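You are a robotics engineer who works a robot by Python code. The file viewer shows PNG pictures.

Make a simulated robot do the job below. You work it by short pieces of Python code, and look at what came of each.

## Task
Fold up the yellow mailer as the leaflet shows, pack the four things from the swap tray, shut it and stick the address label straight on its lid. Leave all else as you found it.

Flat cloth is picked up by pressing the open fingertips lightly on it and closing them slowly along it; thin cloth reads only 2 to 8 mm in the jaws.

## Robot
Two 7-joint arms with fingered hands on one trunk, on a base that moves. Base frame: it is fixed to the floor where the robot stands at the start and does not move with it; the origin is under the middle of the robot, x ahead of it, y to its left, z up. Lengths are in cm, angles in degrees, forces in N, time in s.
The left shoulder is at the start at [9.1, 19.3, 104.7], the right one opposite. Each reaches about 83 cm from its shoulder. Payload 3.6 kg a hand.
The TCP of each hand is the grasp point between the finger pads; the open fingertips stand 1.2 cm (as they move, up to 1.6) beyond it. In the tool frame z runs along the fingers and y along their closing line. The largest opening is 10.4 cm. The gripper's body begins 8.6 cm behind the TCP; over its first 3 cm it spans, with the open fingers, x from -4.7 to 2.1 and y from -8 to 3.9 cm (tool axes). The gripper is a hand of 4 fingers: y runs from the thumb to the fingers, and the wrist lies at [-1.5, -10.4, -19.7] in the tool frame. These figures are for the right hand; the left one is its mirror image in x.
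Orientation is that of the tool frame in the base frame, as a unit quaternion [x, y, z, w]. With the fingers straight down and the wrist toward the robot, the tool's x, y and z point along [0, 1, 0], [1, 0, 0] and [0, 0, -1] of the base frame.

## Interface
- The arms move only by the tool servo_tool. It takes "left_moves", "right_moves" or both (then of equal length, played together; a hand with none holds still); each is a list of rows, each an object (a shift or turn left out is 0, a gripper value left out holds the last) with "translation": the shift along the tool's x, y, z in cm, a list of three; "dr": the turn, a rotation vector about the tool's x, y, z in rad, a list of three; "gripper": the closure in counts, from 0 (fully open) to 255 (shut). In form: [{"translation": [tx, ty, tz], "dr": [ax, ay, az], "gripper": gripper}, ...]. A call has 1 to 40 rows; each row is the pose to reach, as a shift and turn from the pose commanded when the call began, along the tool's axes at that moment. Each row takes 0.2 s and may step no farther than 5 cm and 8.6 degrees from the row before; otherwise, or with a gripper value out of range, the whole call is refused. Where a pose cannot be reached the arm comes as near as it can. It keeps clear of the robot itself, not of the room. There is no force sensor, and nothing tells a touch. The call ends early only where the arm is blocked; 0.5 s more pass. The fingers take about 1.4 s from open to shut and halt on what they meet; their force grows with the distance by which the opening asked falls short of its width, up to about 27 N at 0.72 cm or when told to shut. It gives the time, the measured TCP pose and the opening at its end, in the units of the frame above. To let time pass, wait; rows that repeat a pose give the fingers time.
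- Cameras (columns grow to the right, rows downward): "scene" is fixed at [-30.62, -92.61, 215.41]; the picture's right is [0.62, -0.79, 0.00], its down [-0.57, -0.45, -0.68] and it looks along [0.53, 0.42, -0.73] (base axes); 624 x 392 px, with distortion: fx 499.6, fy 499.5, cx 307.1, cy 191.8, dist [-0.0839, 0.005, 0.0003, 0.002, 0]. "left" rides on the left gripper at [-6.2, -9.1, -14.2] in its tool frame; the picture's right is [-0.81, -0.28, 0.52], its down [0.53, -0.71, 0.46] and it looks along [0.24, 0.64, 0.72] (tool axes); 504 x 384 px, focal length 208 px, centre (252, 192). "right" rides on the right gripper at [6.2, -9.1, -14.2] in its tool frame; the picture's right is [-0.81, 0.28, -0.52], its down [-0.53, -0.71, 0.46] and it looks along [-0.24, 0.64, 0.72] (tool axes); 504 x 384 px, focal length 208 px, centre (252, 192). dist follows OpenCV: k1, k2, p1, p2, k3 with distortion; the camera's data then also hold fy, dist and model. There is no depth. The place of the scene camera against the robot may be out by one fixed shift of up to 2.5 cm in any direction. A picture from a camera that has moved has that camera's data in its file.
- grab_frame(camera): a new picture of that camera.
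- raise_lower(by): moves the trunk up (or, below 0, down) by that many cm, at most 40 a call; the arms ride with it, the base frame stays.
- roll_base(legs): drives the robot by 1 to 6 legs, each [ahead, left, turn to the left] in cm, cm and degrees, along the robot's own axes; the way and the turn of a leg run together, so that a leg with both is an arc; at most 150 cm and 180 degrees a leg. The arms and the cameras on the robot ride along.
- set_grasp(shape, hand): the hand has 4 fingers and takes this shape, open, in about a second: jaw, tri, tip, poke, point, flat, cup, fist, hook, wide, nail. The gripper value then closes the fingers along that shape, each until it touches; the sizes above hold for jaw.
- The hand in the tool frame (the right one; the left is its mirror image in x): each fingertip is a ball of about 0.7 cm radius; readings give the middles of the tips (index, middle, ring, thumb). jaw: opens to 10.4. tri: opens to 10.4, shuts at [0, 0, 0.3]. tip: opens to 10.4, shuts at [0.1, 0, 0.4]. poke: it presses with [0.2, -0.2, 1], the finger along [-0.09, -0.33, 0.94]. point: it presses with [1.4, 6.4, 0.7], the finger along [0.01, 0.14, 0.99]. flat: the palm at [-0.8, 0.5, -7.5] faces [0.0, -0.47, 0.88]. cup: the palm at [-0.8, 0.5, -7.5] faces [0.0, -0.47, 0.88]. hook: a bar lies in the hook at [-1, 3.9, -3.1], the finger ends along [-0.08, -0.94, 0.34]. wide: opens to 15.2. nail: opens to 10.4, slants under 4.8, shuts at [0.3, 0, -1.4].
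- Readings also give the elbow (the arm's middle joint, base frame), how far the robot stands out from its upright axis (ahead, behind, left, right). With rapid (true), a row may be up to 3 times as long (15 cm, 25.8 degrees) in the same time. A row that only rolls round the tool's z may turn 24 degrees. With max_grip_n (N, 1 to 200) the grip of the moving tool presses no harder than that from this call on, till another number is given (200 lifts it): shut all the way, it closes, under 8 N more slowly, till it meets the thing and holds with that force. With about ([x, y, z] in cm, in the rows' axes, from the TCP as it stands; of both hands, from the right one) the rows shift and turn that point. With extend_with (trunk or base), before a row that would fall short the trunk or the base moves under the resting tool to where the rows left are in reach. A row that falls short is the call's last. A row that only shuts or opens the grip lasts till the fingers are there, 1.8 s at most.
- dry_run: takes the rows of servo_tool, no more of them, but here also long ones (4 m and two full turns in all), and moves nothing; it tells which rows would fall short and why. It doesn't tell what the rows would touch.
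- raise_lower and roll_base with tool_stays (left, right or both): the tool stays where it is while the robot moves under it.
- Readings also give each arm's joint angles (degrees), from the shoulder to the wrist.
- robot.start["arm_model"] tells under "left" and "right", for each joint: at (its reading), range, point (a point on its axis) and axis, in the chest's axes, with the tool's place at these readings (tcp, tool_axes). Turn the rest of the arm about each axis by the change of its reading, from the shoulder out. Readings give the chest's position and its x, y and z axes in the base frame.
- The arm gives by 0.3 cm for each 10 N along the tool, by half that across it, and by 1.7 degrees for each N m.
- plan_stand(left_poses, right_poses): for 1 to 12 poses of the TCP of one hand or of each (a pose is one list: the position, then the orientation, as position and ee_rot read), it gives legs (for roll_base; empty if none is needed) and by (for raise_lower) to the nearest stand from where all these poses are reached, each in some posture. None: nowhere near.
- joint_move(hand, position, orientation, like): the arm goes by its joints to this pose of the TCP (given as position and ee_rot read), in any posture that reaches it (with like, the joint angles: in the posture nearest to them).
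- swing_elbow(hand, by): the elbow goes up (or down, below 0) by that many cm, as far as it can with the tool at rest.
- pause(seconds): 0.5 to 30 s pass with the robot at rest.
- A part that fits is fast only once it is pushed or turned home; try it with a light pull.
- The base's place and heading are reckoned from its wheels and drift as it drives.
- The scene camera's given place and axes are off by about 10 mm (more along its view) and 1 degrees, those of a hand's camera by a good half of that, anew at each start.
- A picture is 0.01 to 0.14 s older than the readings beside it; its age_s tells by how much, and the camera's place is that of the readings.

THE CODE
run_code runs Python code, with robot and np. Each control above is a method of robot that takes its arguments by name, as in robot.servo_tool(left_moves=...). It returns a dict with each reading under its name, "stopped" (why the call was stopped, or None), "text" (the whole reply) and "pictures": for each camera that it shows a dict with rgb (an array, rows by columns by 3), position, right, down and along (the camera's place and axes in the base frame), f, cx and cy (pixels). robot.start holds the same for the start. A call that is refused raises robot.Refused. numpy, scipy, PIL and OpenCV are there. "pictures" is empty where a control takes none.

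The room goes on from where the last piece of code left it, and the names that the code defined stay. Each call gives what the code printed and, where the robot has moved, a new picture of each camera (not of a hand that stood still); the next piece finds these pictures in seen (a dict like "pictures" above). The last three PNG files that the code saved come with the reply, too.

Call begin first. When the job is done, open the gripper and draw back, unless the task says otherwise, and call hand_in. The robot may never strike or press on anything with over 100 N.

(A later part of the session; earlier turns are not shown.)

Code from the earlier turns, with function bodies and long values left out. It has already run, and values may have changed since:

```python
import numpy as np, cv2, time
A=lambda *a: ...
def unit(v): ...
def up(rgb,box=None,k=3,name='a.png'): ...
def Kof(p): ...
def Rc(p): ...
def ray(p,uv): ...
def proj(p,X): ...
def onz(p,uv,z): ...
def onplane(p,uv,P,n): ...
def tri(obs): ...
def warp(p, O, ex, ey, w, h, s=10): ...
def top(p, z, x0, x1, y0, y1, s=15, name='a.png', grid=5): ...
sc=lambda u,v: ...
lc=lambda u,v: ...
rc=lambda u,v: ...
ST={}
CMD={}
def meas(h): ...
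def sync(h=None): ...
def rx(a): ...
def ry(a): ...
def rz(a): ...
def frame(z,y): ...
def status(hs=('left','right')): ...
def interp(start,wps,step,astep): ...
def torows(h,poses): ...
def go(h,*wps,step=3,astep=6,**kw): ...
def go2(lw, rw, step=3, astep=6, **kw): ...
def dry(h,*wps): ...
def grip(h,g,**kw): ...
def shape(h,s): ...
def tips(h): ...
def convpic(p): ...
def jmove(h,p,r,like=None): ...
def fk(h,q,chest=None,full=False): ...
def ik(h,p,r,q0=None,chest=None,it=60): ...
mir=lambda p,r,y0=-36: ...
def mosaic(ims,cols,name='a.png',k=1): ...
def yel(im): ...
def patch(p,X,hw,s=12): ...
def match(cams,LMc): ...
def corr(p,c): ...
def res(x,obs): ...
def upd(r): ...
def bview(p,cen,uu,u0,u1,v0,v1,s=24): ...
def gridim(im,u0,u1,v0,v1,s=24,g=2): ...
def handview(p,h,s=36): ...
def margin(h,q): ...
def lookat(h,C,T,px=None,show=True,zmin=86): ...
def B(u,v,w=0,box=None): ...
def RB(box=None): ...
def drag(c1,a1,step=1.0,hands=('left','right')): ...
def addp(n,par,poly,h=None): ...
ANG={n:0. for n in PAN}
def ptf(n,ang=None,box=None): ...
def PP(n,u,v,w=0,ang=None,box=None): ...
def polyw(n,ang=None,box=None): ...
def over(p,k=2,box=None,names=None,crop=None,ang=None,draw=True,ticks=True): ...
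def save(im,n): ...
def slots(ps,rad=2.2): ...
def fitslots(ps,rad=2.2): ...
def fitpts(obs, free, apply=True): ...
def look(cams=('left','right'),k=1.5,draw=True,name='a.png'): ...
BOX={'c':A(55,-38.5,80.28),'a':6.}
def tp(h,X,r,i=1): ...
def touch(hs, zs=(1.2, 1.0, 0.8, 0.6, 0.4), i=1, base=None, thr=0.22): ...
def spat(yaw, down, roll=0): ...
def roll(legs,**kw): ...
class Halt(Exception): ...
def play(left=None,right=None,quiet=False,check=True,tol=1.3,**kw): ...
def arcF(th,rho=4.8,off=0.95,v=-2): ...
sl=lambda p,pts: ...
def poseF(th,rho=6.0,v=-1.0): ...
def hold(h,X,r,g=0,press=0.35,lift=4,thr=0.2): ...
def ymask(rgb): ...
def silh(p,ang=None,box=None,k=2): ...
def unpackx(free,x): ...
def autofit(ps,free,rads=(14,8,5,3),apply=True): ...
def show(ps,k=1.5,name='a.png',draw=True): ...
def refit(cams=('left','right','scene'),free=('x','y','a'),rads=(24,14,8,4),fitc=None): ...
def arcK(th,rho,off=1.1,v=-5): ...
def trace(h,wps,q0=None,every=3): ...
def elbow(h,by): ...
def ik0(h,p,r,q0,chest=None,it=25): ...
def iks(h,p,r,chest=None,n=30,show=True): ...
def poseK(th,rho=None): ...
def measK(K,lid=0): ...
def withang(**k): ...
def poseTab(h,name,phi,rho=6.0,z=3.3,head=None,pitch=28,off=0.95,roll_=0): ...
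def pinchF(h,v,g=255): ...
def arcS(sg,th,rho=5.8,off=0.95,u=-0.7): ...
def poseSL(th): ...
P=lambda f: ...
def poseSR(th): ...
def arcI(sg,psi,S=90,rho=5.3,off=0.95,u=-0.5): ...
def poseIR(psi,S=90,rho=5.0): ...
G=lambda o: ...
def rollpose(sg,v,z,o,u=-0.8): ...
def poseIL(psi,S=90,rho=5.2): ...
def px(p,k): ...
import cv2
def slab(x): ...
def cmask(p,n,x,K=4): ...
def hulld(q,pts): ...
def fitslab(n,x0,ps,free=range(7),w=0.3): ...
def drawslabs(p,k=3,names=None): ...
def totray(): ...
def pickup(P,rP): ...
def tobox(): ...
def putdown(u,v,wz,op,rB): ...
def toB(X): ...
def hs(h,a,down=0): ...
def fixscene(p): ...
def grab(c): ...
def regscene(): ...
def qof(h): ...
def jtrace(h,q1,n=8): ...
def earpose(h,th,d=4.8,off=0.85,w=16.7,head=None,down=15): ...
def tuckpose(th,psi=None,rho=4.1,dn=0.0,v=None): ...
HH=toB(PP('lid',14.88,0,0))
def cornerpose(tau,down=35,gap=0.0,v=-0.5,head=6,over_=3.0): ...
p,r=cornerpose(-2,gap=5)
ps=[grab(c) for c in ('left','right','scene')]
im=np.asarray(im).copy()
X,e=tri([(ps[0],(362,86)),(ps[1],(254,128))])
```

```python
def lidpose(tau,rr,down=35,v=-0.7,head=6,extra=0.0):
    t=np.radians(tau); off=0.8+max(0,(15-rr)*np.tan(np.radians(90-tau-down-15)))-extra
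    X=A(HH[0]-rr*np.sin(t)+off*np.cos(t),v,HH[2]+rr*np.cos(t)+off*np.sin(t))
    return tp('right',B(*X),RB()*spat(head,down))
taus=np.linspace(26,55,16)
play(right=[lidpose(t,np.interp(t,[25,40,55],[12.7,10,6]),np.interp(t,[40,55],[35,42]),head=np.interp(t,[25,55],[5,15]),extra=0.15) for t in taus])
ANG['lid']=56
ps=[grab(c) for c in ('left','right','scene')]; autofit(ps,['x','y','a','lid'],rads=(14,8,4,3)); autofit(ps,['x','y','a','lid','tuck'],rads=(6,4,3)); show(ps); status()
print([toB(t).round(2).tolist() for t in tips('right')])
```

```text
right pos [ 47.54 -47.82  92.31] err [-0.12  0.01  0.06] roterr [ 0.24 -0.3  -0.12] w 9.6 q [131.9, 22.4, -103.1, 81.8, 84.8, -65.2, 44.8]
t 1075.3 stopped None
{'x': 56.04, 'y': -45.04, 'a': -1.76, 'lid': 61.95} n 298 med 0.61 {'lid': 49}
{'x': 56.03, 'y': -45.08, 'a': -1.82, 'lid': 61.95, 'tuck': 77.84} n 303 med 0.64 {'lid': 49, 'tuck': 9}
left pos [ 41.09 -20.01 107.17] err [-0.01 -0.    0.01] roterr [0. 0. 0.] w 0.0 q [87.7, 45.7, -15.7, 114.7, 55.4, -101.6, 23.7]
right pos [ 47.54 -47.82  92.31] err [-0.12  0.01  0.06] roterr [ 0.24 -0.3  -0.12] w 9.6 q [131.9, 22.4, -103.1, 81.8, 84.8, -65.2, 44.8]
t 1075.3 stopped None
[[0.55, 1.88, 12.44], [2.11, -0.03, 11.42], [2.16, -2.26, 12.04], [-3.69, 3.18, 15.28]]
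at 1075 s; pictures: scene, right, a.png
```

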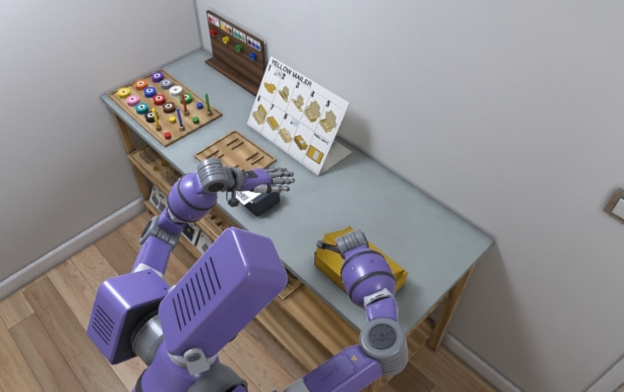

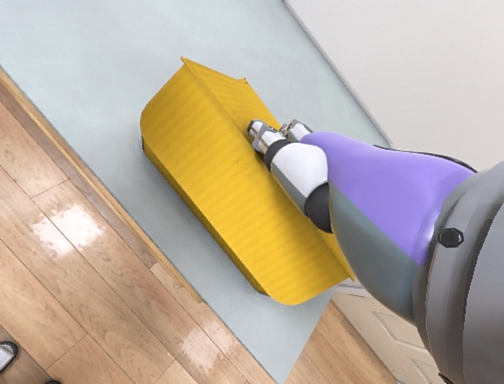

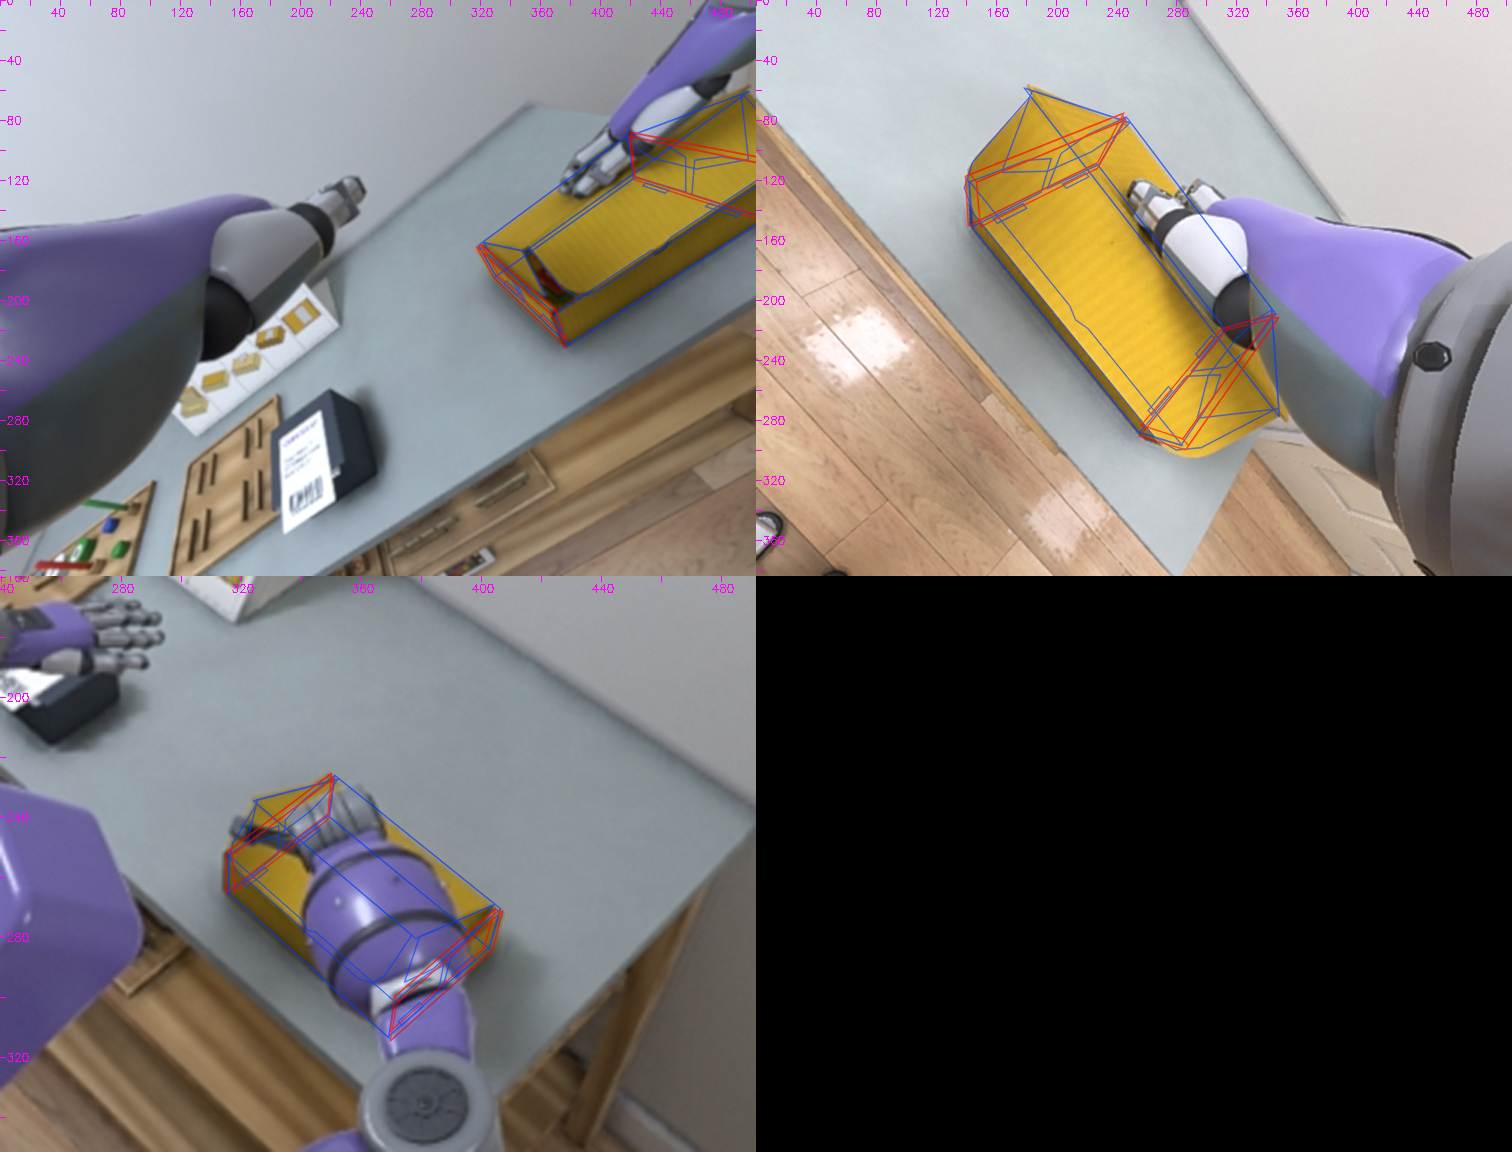

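```python
def crease(phi): return A(HH[0]-14.97*np.cos(np.radians(phi)),0,HH[2]+14.97*np.sin(np.radians(phi)))
def pushpose(phi,th,rho=4.3,gap=0.0,v=0.3,head=-12,down=10):
    d=np.radians(th-phi); X=crease(phi)+rho*A(-np.cos(d),0,-np.sin(d))+(0.82+gap)*A(-np.sin(d),0,np.cos(d))+A(0,v,0)
    return tp('left',B(*X),RB()*spat(head,down))
iks('left',*pushpose(30,107),n=12)
p,r=pushpose(30,80,gap=1.5)
go('left',(p+RB().apply((-6,14,8)),RB()*spat(-20,15)),(p+RB().apply((-4,2,0)),r),(p,r),step=2.5,astep=5)
print([toB(t).round(2).tolist() for t in tips('left')])
ps=[grab(c) for c in ('left','right','scene')]; autofit(ps,['x','y','a','lid','tuck'],rads=(8,4,3)); show(ps)
```

```text
elbow [  4. -30.  82.] [ 45.  -1. -22. 124.  -3. -82.   7.] margin 20
  elbow [  2. -36.  83.] [ 40. -14. -14. 124.  -7. -81.  -8.] margin 9
  elbow [  8. -21.  85.] [ 53.  15. -35. 124.   4. -82.  27.] margin 20
  elbow [ 10. -17.  88.] [ 61.  23. -44. 124.   7. -81.  39.] margin 20
  elbow [ 13. -13.  92.] [ 72.  32. -57. 124.  11. -79.  52.] margin 20
  elbow [ 17. -10.  99.] [ 91.  38. -78. 124.  15. -75.  70.] margin 20
Traceback (most recent call last):
  File "code140", line 7, in <module>
    go('left',(p+RB().apply((-6,14,8)),RB()*spat(-20,15)),(p+RB().apply((-4,2,0)),r),(p,r),step=2.5,astep=5)
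    ~~^^^^^^^^^^^^^^^^^^^^^^^^^^^^^^^^^^^^^^^^^^^^^^^^^^^^^^^^^^^^^^^^^^^^^^^^^^^^^^^^^^^^^^^^^^^^^^^^^^^^^^
  File "code26", line 12, in play
    if 'every row is in reach' not in d['text'] or 'short' in d['text']: raise Halt('DRY (of %d rows): '%n+d['text'])
                                                                         ^^^^^^^^^^^^^^^^^^^^^^^^^^^^^^^^^^^^^^^^^^^^
Halt: DRY (of 15 rows): left hand would fall short: row 9, 10 (row 9: joint 4 at its end (1 is at the shoulder); short by 2.4 cm and 2.0 degrees; another posture of the arm reaches the last pose; with extend_with the robot looks for a place from which the rows are in reach)
left fingertips at the last pose, as now bent (base frame): [[38.7, -51.6, 93.2], [40.7, -50.0, 93.4], [40.6, -47.7, 93.6], [33.7, -52.8, 94.5]]
at 1075 s; pictures: scene
```

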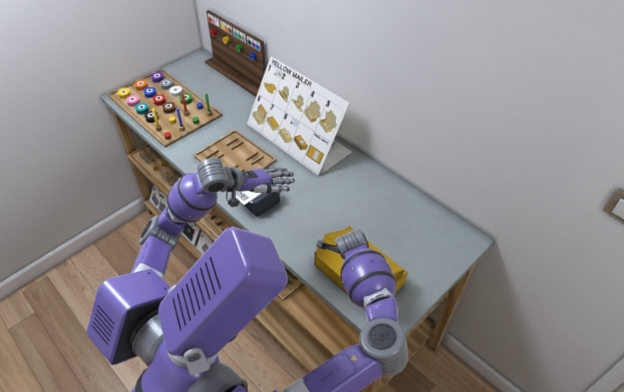

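```python
go('left',(p+RB().apply((0,23,5)),RB()*spat(-25,12)),(p+RB().apply((-2.5,15,0)),RB()*spat(-22,10)),(p+RB().apply((-1.5,2,0)),r),(p,r),step=2.5,astep=5)
print([toB(t).round(2).tolist() for t in tips('left')])
ps=[grab(c) for c in ('left','right','scene')]; autofit(ps,['x','y','a','lid','tuck'],rads=(8,4,3)); show(ps)
```

```text
left pos [ 37.17 -43.39  88.28] err [ 0.2  -0.13  0.12] roterr [-0.1   0.12 -0.21] w 0.0 q [53.8, 14.2, -35.2, 130.7, 3.4, -89.2, 26.9]
t 1079.2 stopped None
[[-11.0, -1.7, 12.91], [-9.39, 0.15, 13.01], [-9.84, 2.44, 13.31], [-15.88, -3.67, 14.19]]
{'x': 55.85, 'y': -45.29, 'a': -1.67, 'lid': 62.05, 'tuck': 75.16} n 251 med 0.5 {'lid': 43, 'tuck': 26}
at 1079 s; pictures: scene, left, a.png
```

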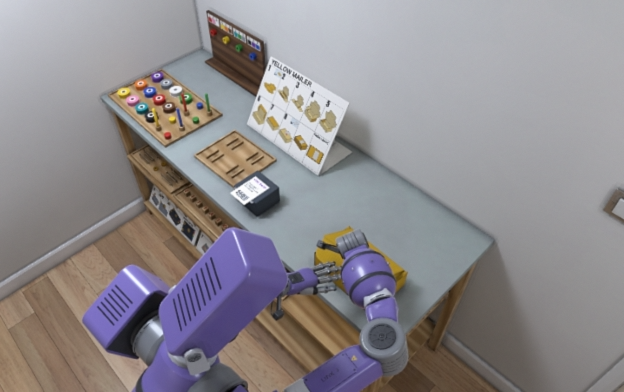

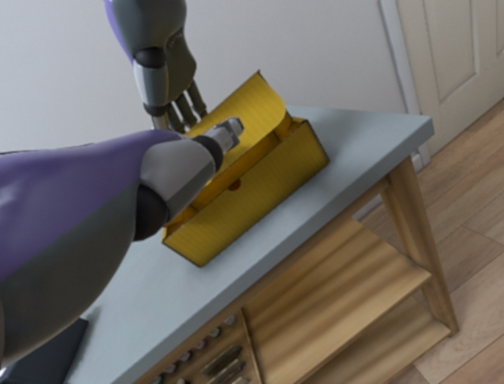

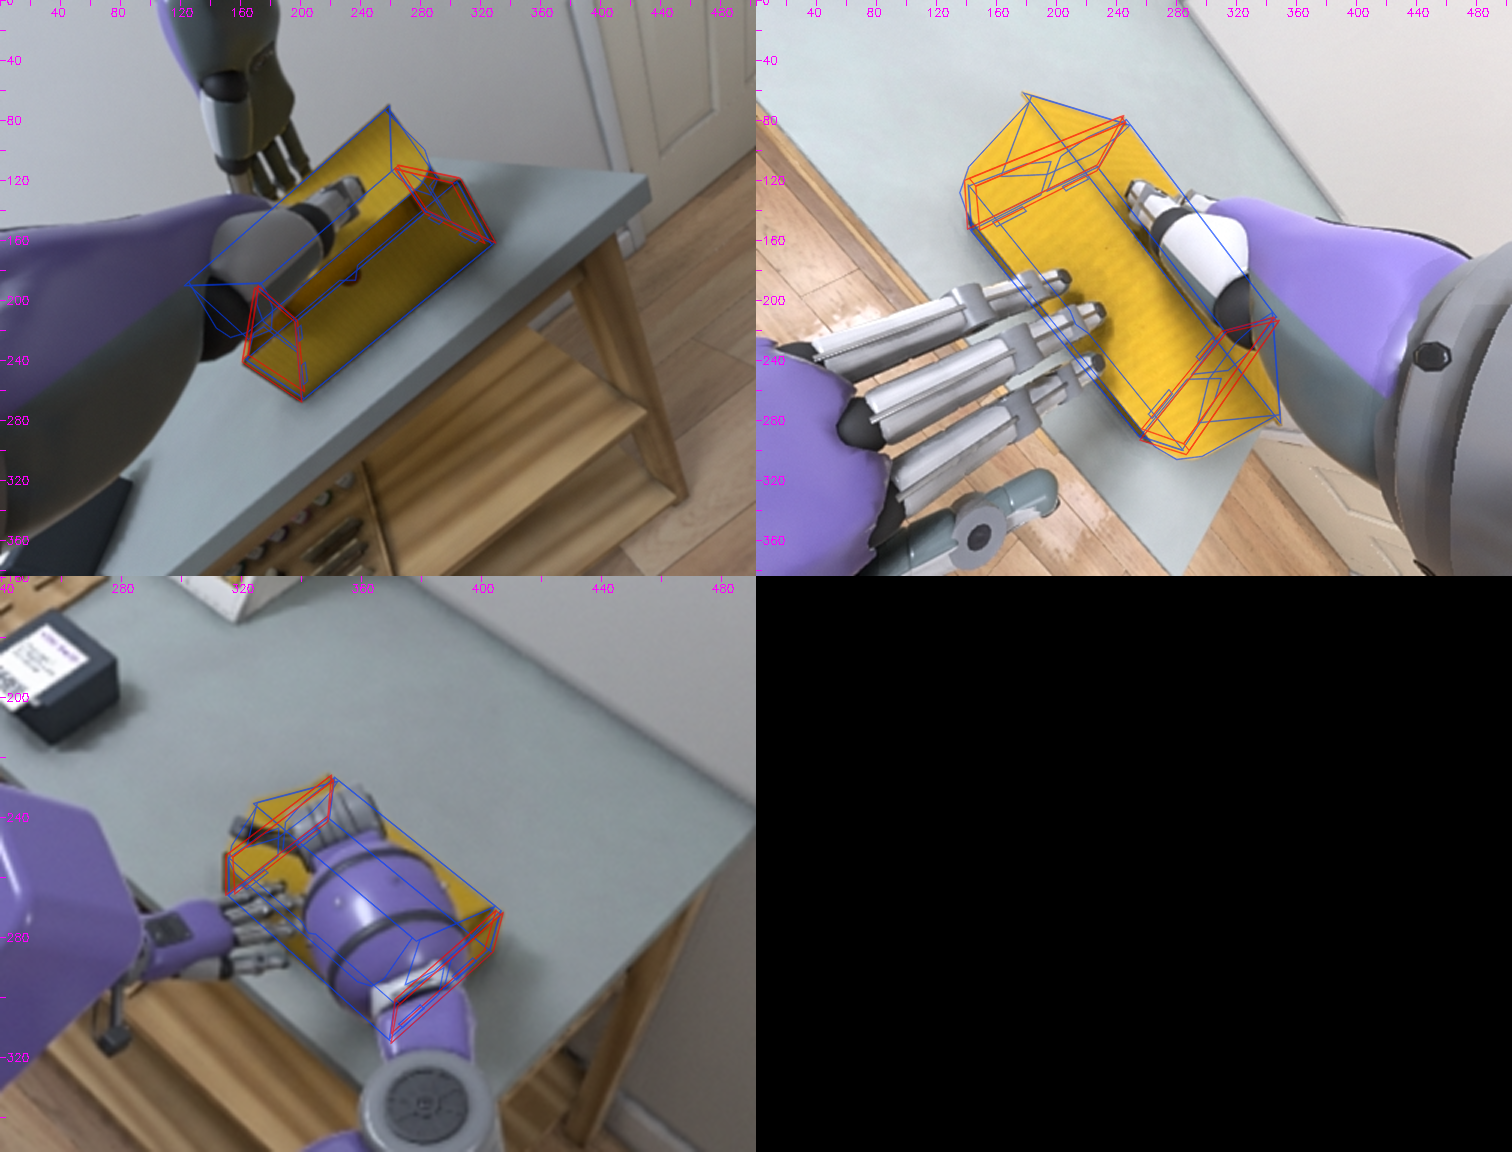

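```python
BOX['c'][:2]=(55.95,-45.2)
play(left=[pushpose(30,77,rho=4.9,gap=g) for g in (1.2,0.7,0.3)]+[pushpose(30,t,rho=np.interp(t,[77,108],[4.9,4.25])) for t in np.linspace(77,108,12)])
ANG['tuck']=105
ps=[grab(c) for c in ('left','right','scene')]; autofit(ps,['x','y','a','lid','tuck'],rads=(8,4,3)); show(ps); status()
print([toB(t).round(2).tolist() for t in tips('left')],[toB(t).round(2).tolist() for t in tips('right')]); print('tuck tip',toB(PP('tuck',36.7,0,0)))
mosaic([ps[0]['rgb'][50:290,130:370],ps[1]['rgb'][60:300,100:340]],2,'b.png',k=3.2)
```

```text
left pos [ 39.96 -43.51  86.18] err [ 0.22 -0.01  0.2 ] roterr [-0.05 -0.29 -0.26] w 0.0 q [53.6, 14.2, -35.1, 124.1, 3.1, -82.3, 26.4]
t 1082.7 stopped None
{'x': 56.44, 'y': -45.19, 'a': -1.53, 'lid': 63.71, 'tuck': 97.87} n 272 med 0.47 {'lid': 49, 'tuck': 19}
left pos [ 39.96 -43.51  86.18] err [ 0.22 -0.01  0.2 ] roterr [-0.05 -0.29 -0.26] w 0.0 q [53.6, 14.2, -35.1, 124.1, 3.1, -82.3, 26.4]
right pos [ 47.72 -47.75  92.31] err [0.06 0.08 0.06] roterr [ 0.15 -0.41 -0.36] w 9.6 q [132.0, 22.3, -103.1, 81.7, 84.8, -65.3, 45.0]
t 1082.7 stopped None
[[-8.75, -1.6, 10.81], [-7.2, 0.29, 10.64], [-7.49, 2.55, 11.28], [-13.56, -3.55, 12.11]] [[0.04, 1.81, 12.07], [1.79, 0.0, 11.45], [1.92, -2.14, 12.06], [-3.95, 3.46, 15.32]]
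tuck tip [-7.67  0.    7.91]
at 1083 s; pictures: scene, left, a.png, b.png
```

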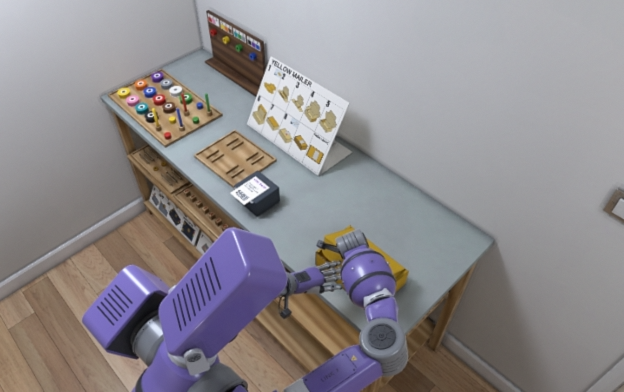

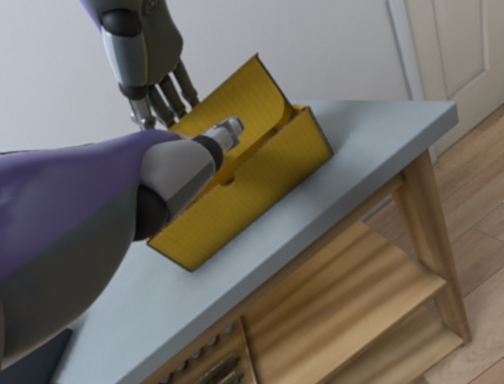

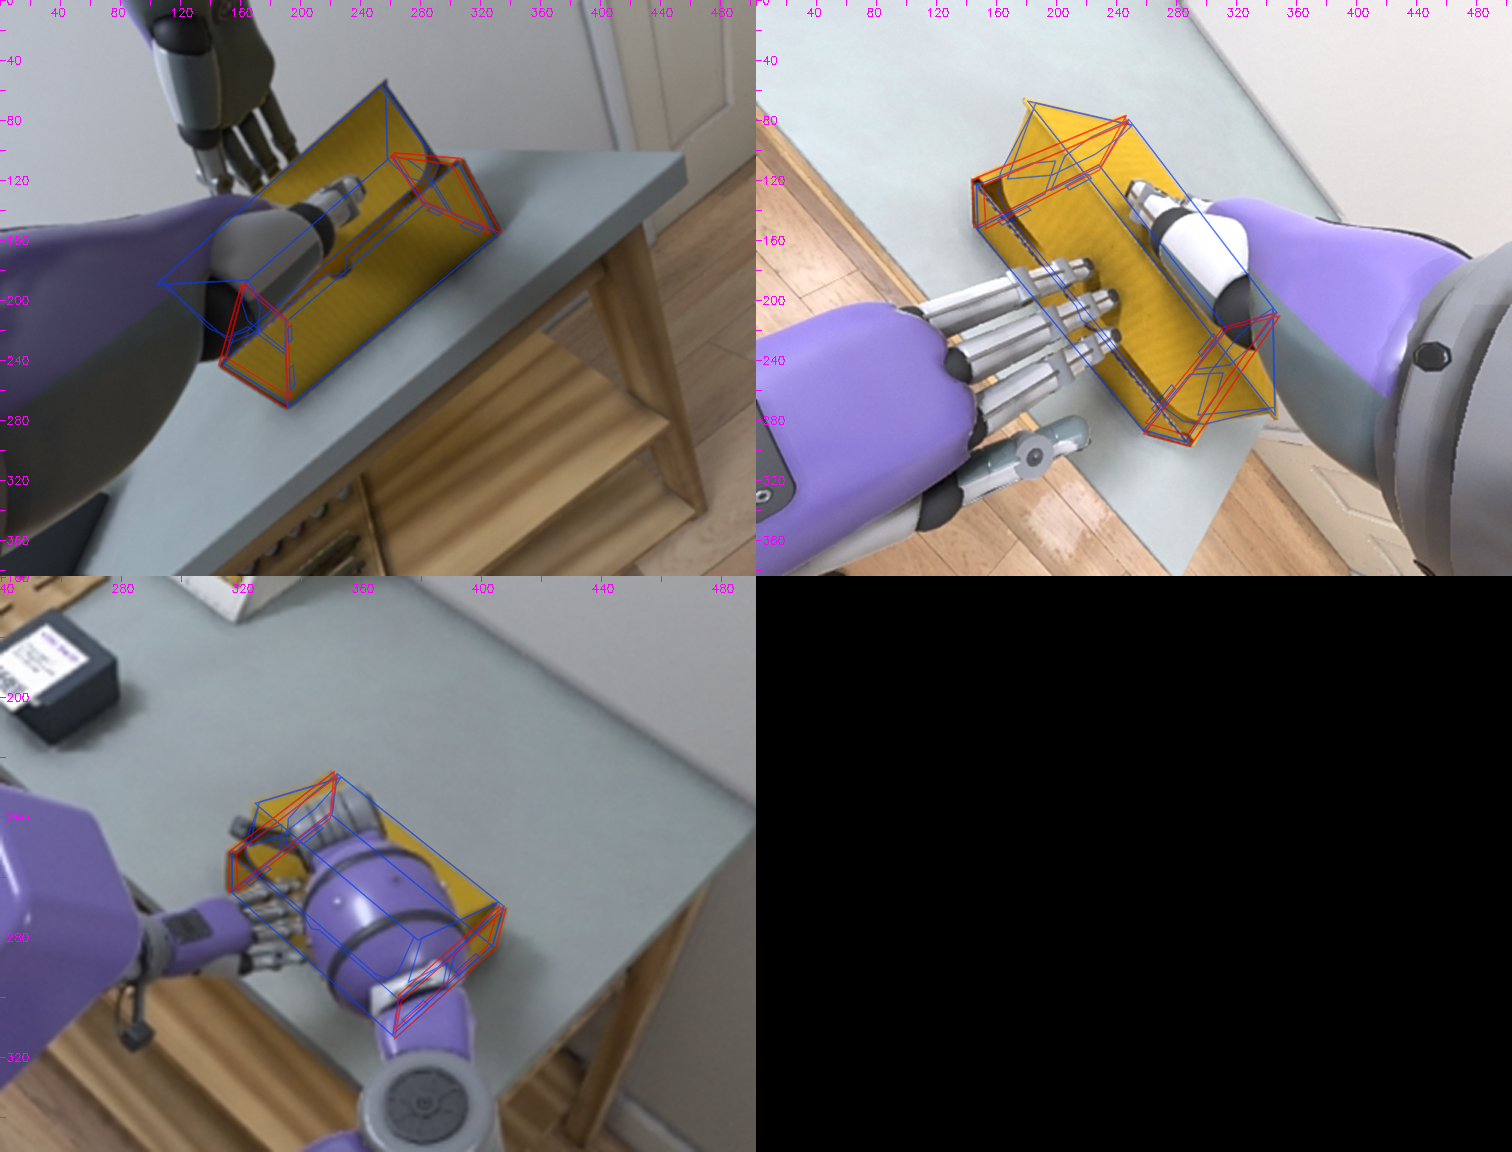

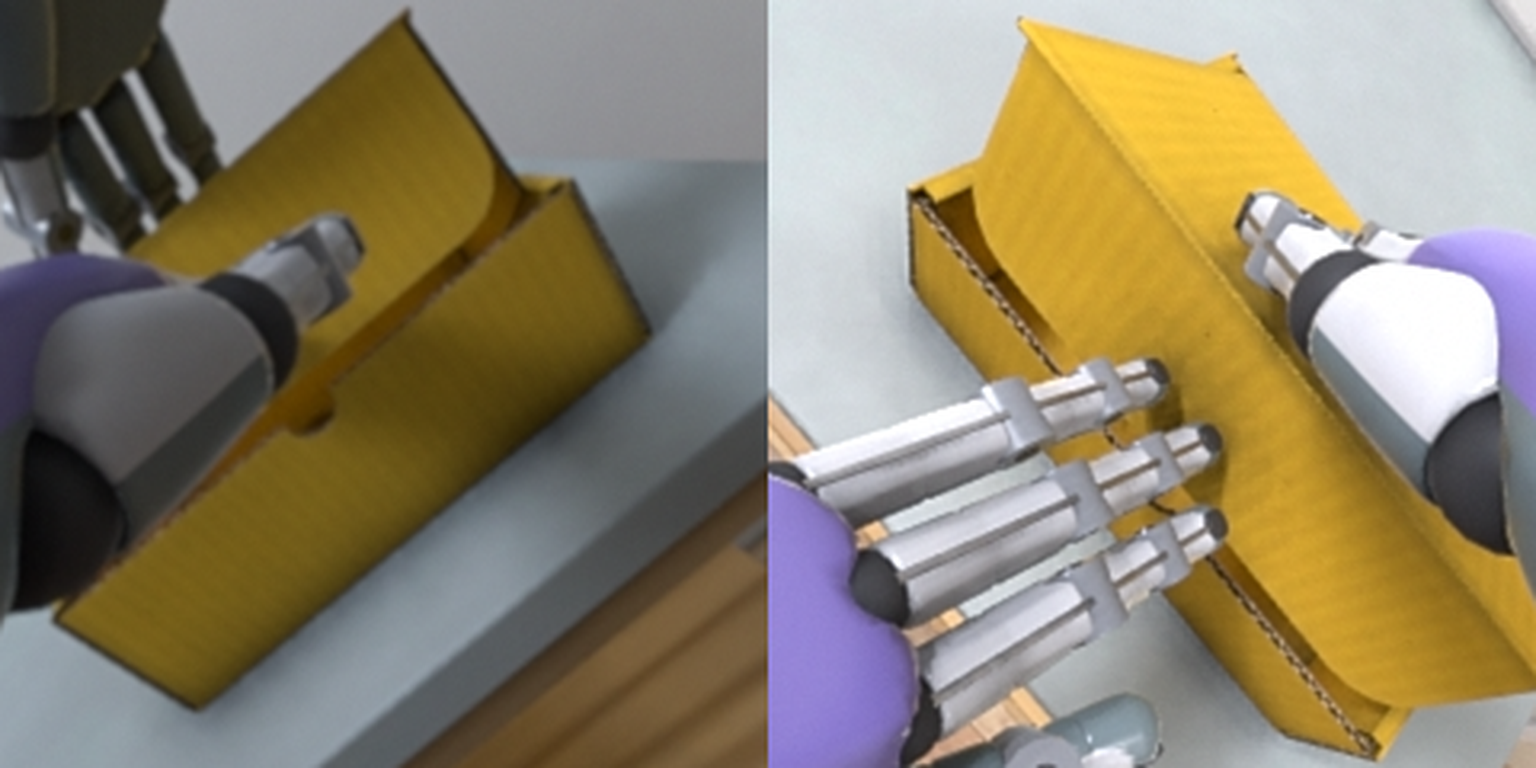

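```python
def uwtri(obs):
    M=[];b=[]
    for p,uv in obs:
        rr=ray(p,uv); o=toB(p['position']); d=RB().inv().apply(rr[1] if isinstance(rr,tuple) else rr); n=unit(A(-d[2],d[0])); M.append(n); b.append(n@A(o[0],o[2]))
    return np.linalg.lstsq(np.array(M),np.array(b),rcond=None)[0]
Lc=lambda x,y:(ps[0],((x+0.5)/3.2-0.5+130,(y+0.5)/3.2-0.5+50)); Rc=lambda x,y:(ps[1],((x-768+0.5)/3.2-0.5+100,(y+0.5)/3.2-0.5+60))
print('tuck edge',uwtri([Lc(330,355),Lc(430,270),Rc(1010,279),Rc(1300,645)]))
print('wall top',uwtri([Lc(360,364),Lc(500,243),Rc(940,225),Rc(1330,710)]))
print('crease',uwtri([Lc(250,150),Lc(380,38),Rc(1060,80),Rc(1400,500)]))
mosaic([ps[0]['rgb'][100:200,210:310],ps[1]['rgb'][110:210,130:230]],2,'b.png',k=7.5)
```

```text
Traceback (most recent call last):
  File "code143", line 7, in <module>
    print('tuck edge',uwtri([Lc(330,355),Lc(430,270),Rc(1010,279),Rc(1300,645)]))
                      ~~~~~^^^^^^^^^^^^^^^^^^^^^^^^^^^^^^^^^^^^^^^^^^^^^^^^^^^^^
  File "code143", line 4, in uwtri
    rr=ray(p,uv); o=toB(p['position']); d=RB().inv().apply(rr[1] if isinstance(rr,tuple) else rr); n=unit(A(-d[2],d[0])); M.append(n); b.append(n@A(o[0],o[2]))
TypeError: <lambda>() missing 1 required positional argument: 'y'
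at 1083 s; pictures: none, as the robot has not moved
```

```python
import dis, types
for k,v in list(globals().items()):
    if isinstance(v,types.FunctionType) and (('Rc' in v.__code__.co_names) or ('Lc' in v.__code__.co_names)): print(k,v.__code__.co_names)
dis.dis(ray); dis.dis(proj)
```

```text
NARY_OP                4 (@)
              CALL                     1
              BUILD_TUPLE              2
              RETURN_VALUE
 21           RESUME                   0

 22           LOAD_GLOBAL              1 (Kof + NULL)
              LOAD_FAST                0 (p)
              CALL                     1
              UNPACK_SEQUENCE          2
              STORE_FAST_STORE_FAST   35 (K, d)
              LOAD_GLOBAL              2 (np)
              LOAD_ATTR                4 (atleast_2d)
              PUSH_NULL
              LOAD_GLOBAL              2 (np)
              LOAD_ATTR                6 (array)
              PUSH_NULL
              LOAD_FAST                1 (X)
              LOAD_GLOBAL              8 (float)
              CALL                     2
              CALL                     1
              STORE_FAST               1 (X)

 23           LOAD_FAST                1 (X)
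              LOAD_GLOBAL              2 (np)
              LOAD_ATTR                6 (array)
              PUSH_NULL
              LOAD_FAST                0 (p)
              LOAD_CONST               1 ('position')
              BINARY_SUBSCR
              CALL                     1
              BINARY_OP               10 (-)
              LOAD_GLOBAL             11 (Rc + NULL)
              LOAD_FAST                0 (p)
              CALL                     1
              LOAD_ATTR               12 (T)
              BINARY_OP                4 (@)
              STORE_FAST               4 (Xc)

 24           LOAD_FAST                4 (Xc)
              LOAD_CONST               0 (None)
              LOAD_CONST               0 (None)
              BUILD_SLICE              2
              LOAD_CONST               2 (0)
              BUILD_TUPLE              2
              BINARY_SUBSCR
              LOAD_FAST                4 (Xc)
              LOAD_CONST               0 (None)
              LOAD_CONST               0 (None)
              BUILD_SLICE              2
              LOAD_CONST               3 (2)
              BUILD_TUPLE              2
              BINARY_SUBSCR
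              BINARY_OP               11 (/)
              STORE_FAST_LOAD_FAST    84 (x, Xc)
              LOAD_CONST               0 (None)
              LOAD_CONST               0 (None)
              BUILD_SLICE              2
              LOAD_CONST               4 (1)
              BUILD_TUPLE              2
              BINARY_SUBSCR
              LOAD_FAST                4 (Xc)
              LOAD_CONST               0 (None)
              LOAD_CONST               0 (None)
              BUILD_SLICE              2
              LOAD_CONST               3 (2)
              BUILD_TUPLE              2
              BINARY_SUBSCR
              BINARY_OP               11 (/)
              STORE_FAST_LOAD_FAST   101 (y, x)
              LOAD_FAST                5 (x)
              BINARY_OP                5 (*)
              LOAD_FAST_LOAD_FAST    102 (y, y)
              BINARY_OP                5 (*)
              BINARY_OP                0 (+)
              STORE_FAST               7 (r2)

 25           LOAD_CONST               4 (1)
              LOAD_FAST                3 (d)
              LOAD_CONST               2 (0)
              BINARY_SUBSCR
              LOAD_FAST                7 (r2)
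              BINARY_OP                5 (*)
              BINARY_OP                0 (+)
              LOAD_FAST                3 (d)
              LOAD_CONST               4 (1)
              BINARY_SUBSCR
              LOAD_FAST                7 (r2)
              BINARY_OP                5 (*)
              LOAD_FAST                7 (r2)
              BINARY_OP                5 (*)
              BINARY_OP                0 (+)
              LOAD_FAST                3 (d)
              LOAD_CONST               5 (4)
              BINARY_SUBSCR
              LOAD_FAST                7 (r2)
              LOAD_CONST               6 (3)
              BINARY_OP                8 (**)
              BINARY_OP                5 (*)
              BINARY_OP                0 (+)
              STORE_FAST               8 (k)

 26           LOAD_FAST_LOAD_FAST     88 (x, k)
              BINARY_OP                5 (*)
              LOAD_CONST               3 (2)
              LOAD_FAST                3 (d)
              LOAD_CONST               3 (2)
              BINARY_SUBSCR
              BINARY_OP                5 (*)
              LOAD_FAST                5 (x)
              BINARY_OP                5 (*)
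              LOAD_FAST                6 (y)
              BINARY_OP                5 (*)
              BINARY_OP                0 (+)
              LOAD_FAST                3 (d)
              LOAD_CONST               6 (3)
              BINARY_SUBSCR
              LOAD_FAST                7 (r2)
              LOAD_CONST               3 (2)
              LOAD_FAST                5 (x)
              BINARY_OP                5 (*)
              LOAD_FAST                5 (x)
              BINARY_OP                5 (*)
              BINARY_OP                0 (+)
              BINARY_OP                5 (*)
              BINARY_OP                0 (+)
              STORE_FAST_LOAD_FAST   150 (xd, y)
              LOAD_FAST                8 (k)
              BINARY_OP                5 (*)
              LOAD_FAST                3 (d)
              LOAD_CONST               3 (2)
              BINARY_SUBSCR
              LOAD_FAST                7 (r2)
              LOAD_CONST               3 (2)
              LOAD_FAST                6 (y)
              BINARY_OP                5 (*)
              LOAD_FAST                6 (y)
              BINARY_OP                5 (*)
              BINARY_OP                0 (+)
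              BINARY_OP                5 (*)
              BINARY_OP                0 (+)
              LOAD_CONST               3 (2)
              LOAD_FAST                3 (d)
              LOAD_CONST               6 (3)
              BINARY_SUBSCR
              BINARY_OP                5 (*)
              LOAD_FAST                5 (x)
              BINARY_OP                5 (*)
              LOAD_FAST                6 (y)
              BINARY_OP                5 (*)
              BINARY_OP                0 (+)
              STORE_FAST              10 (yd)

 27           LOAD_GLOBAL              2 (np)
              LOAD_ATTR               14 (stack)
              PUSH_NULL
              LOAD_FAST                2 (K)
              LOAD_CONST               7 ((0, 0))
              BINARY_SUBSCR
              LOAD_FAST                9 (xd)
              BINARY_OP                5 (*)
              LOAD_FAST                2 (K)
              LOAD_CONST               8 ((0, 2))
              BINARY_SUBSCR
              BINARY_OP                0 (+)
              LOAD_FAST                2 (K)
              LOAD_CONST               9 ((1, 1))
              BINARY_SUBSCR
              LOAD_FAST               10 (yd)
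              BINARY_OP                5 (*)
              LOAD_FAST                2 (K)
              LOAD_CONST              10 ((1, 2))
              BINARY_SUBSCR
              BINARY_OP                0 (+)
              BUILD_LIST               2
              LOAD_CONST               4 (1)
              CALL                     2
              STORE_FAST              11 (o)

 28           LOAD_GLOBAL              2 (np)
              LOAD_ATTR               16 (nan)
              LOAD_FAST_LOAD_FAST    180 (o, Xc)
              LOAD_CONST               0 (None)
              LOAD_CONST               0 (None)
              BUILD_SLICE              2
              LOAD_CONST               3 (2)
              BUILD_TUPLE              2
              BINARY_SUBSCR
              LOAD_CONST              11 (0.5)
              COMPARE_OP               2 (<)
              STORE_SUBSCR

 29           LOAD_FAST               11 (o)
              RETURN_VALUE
at 1083 s; pictures: none, as the robot has not moved
```

```python
Rc=lambda p:np.array([p['right'],p['down'],p['along']],float)
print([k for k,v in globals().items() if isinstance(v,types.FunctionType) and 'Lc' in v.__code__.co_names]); del Lc
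print('check',proj(ps[1],tips('right'))[3],'(was 257.5,131.3)')
zl_=lambda x,y:(ps[0],((x+0.5)/3.2-0.5+130,(y+0.5)/3.2-0.5+50)); zr_=lambda x,y:(ps[1],((x-768+0.5)/3.2-0.5+100,(y+0.5)/3.2-0.5+60))
print('tuck edge',uwtri([zl_(330,355),zl_(430,270),zr_(1010,279),zr_(1300,645)]))
print('wall top',uwtri([zl_(360,364),zl_(500,243),zr_(940,225),zr_(1330,710)]))
print('crease',uwtri([zl_(250,150),zl_(380,38),zr_(1060,80),zr_(1400,500)]))
mosaic([ps[0]['rgb'][100:200,210:310],ps[1]['rgb'][110:210,130:230]],2,'b.png',k=7.5)
```

```text
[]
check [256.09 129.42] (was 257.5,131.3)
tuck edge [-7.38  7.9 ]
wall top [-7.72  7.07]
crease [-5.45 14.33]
at 1083 s; pictures: b.png
```

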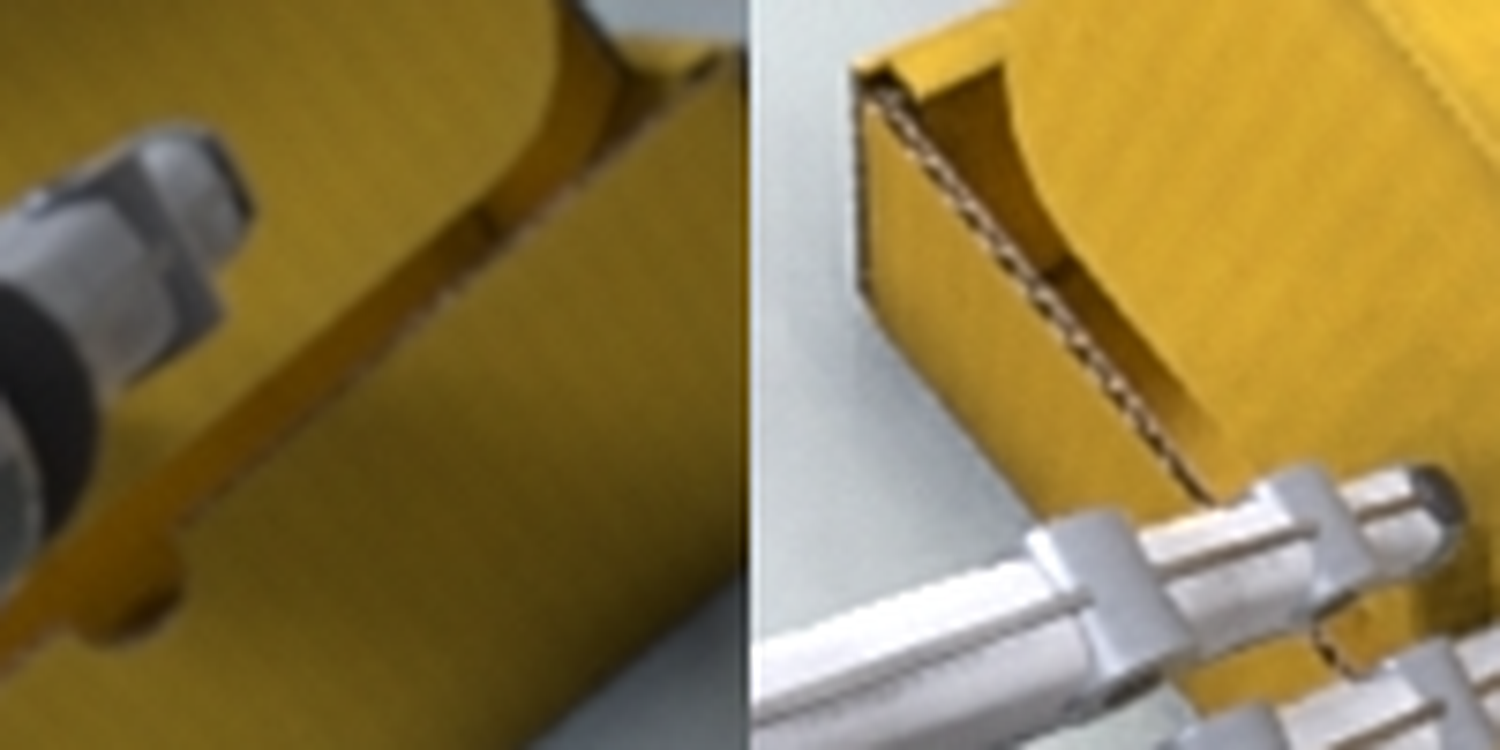

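```python
def swing(h,deg,extra=(0,0,0),i=1):
    p,r=CMD[h]; t=toB(p+r.apply(A(ST[h+'_fingertips'])[i])); rel=t-A(HH[0],t[1],HH[2])
    d=ry(-deg).apply(rel)-rel
    return (p+RB().apply(d+A(extra)),r)
print(toB(swing('left',7)[0])-toB(CMD['left'][0]))
ds=[0.5,1,2,3,4,5,6,7]
play(left=[swing('left',d,(min(0.35,0.3*d),0,0)) for d in ds],right=[swing('right',d,(0,0,-min(0.15,0.15*d))) for d in ds])
ANG['lid']=71; ANG['tuck']=104
ps=[grab(c) for c in ('left','right','scene')]; autofit(ps,['x','y','a','lid'],rads=(8,4,3)); show(ps); status()
print([toB(t).round(2).tolist() for t in tips('left')],[toB(t).round(2).tolist() for t in tips('right')])
mosaic([ps[0]['rgb'][50:290,130:370],ps[1]['rgb'][60:300,100:340]],2,'b.png',k=3.2)
```

```text
[-0.27 -0.   -1.89]
left pos [ 39.84 -43.56  84.37] err [ 0.03 -0.05  0.28] roterr [ 0.08 -0.13  0.01] w 0.0 q [51.6, 14.7, -35.5, 122.5, 1.8, -79.0, 26.9]
right pos [ 47.28 -47.9   91.45] err [ 0.07 -0.09  0.14] roterr [ 0.24 -0.73 -0.29] w 9.6 q [131.4, 22.9, -103.5, 83.2, 83.4, -64.5, 46.4]
t 1084.8 stopped None
{'x': 56.97, 'y': -45.11, 'a': -1.42, 'lid': 70.04} n 263 med 0.7 {'lid': 52}
left pos [ 39.84 -43.56  84.37] err [ 0.03 -0.05  0.28] roterr [ 0.08 -0.13  0.01] w 0.0 q [51.6, 14.7, -35.5, 122.5, 1.8, -79.0, 26.9]
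right pos [ 47.28 -47.9   91.45] err [ 0.07 -0.09  0.14] roterr [ 0.24 -0.73 -0.29] w 9.6 q [131.4, 22.9, -103.5, 83.2, 83.4, -64.5, 46.4]
t 1084.8 stopped None
[[-9.38, -1.7, 8.98], [-7.65, 0.15, 9.34], [-8.12, 2.46, 9.44], [-14.17, -3.66, 10.28]] [[-0.91, 1.62, 11.29], [0.92, -0.14, 10.63], [0.94, -2.39, 11.26], [-4.94, 3.21, 14.5]]
at 1085 s; pictures: scene, right, left, a.png, b.png
```

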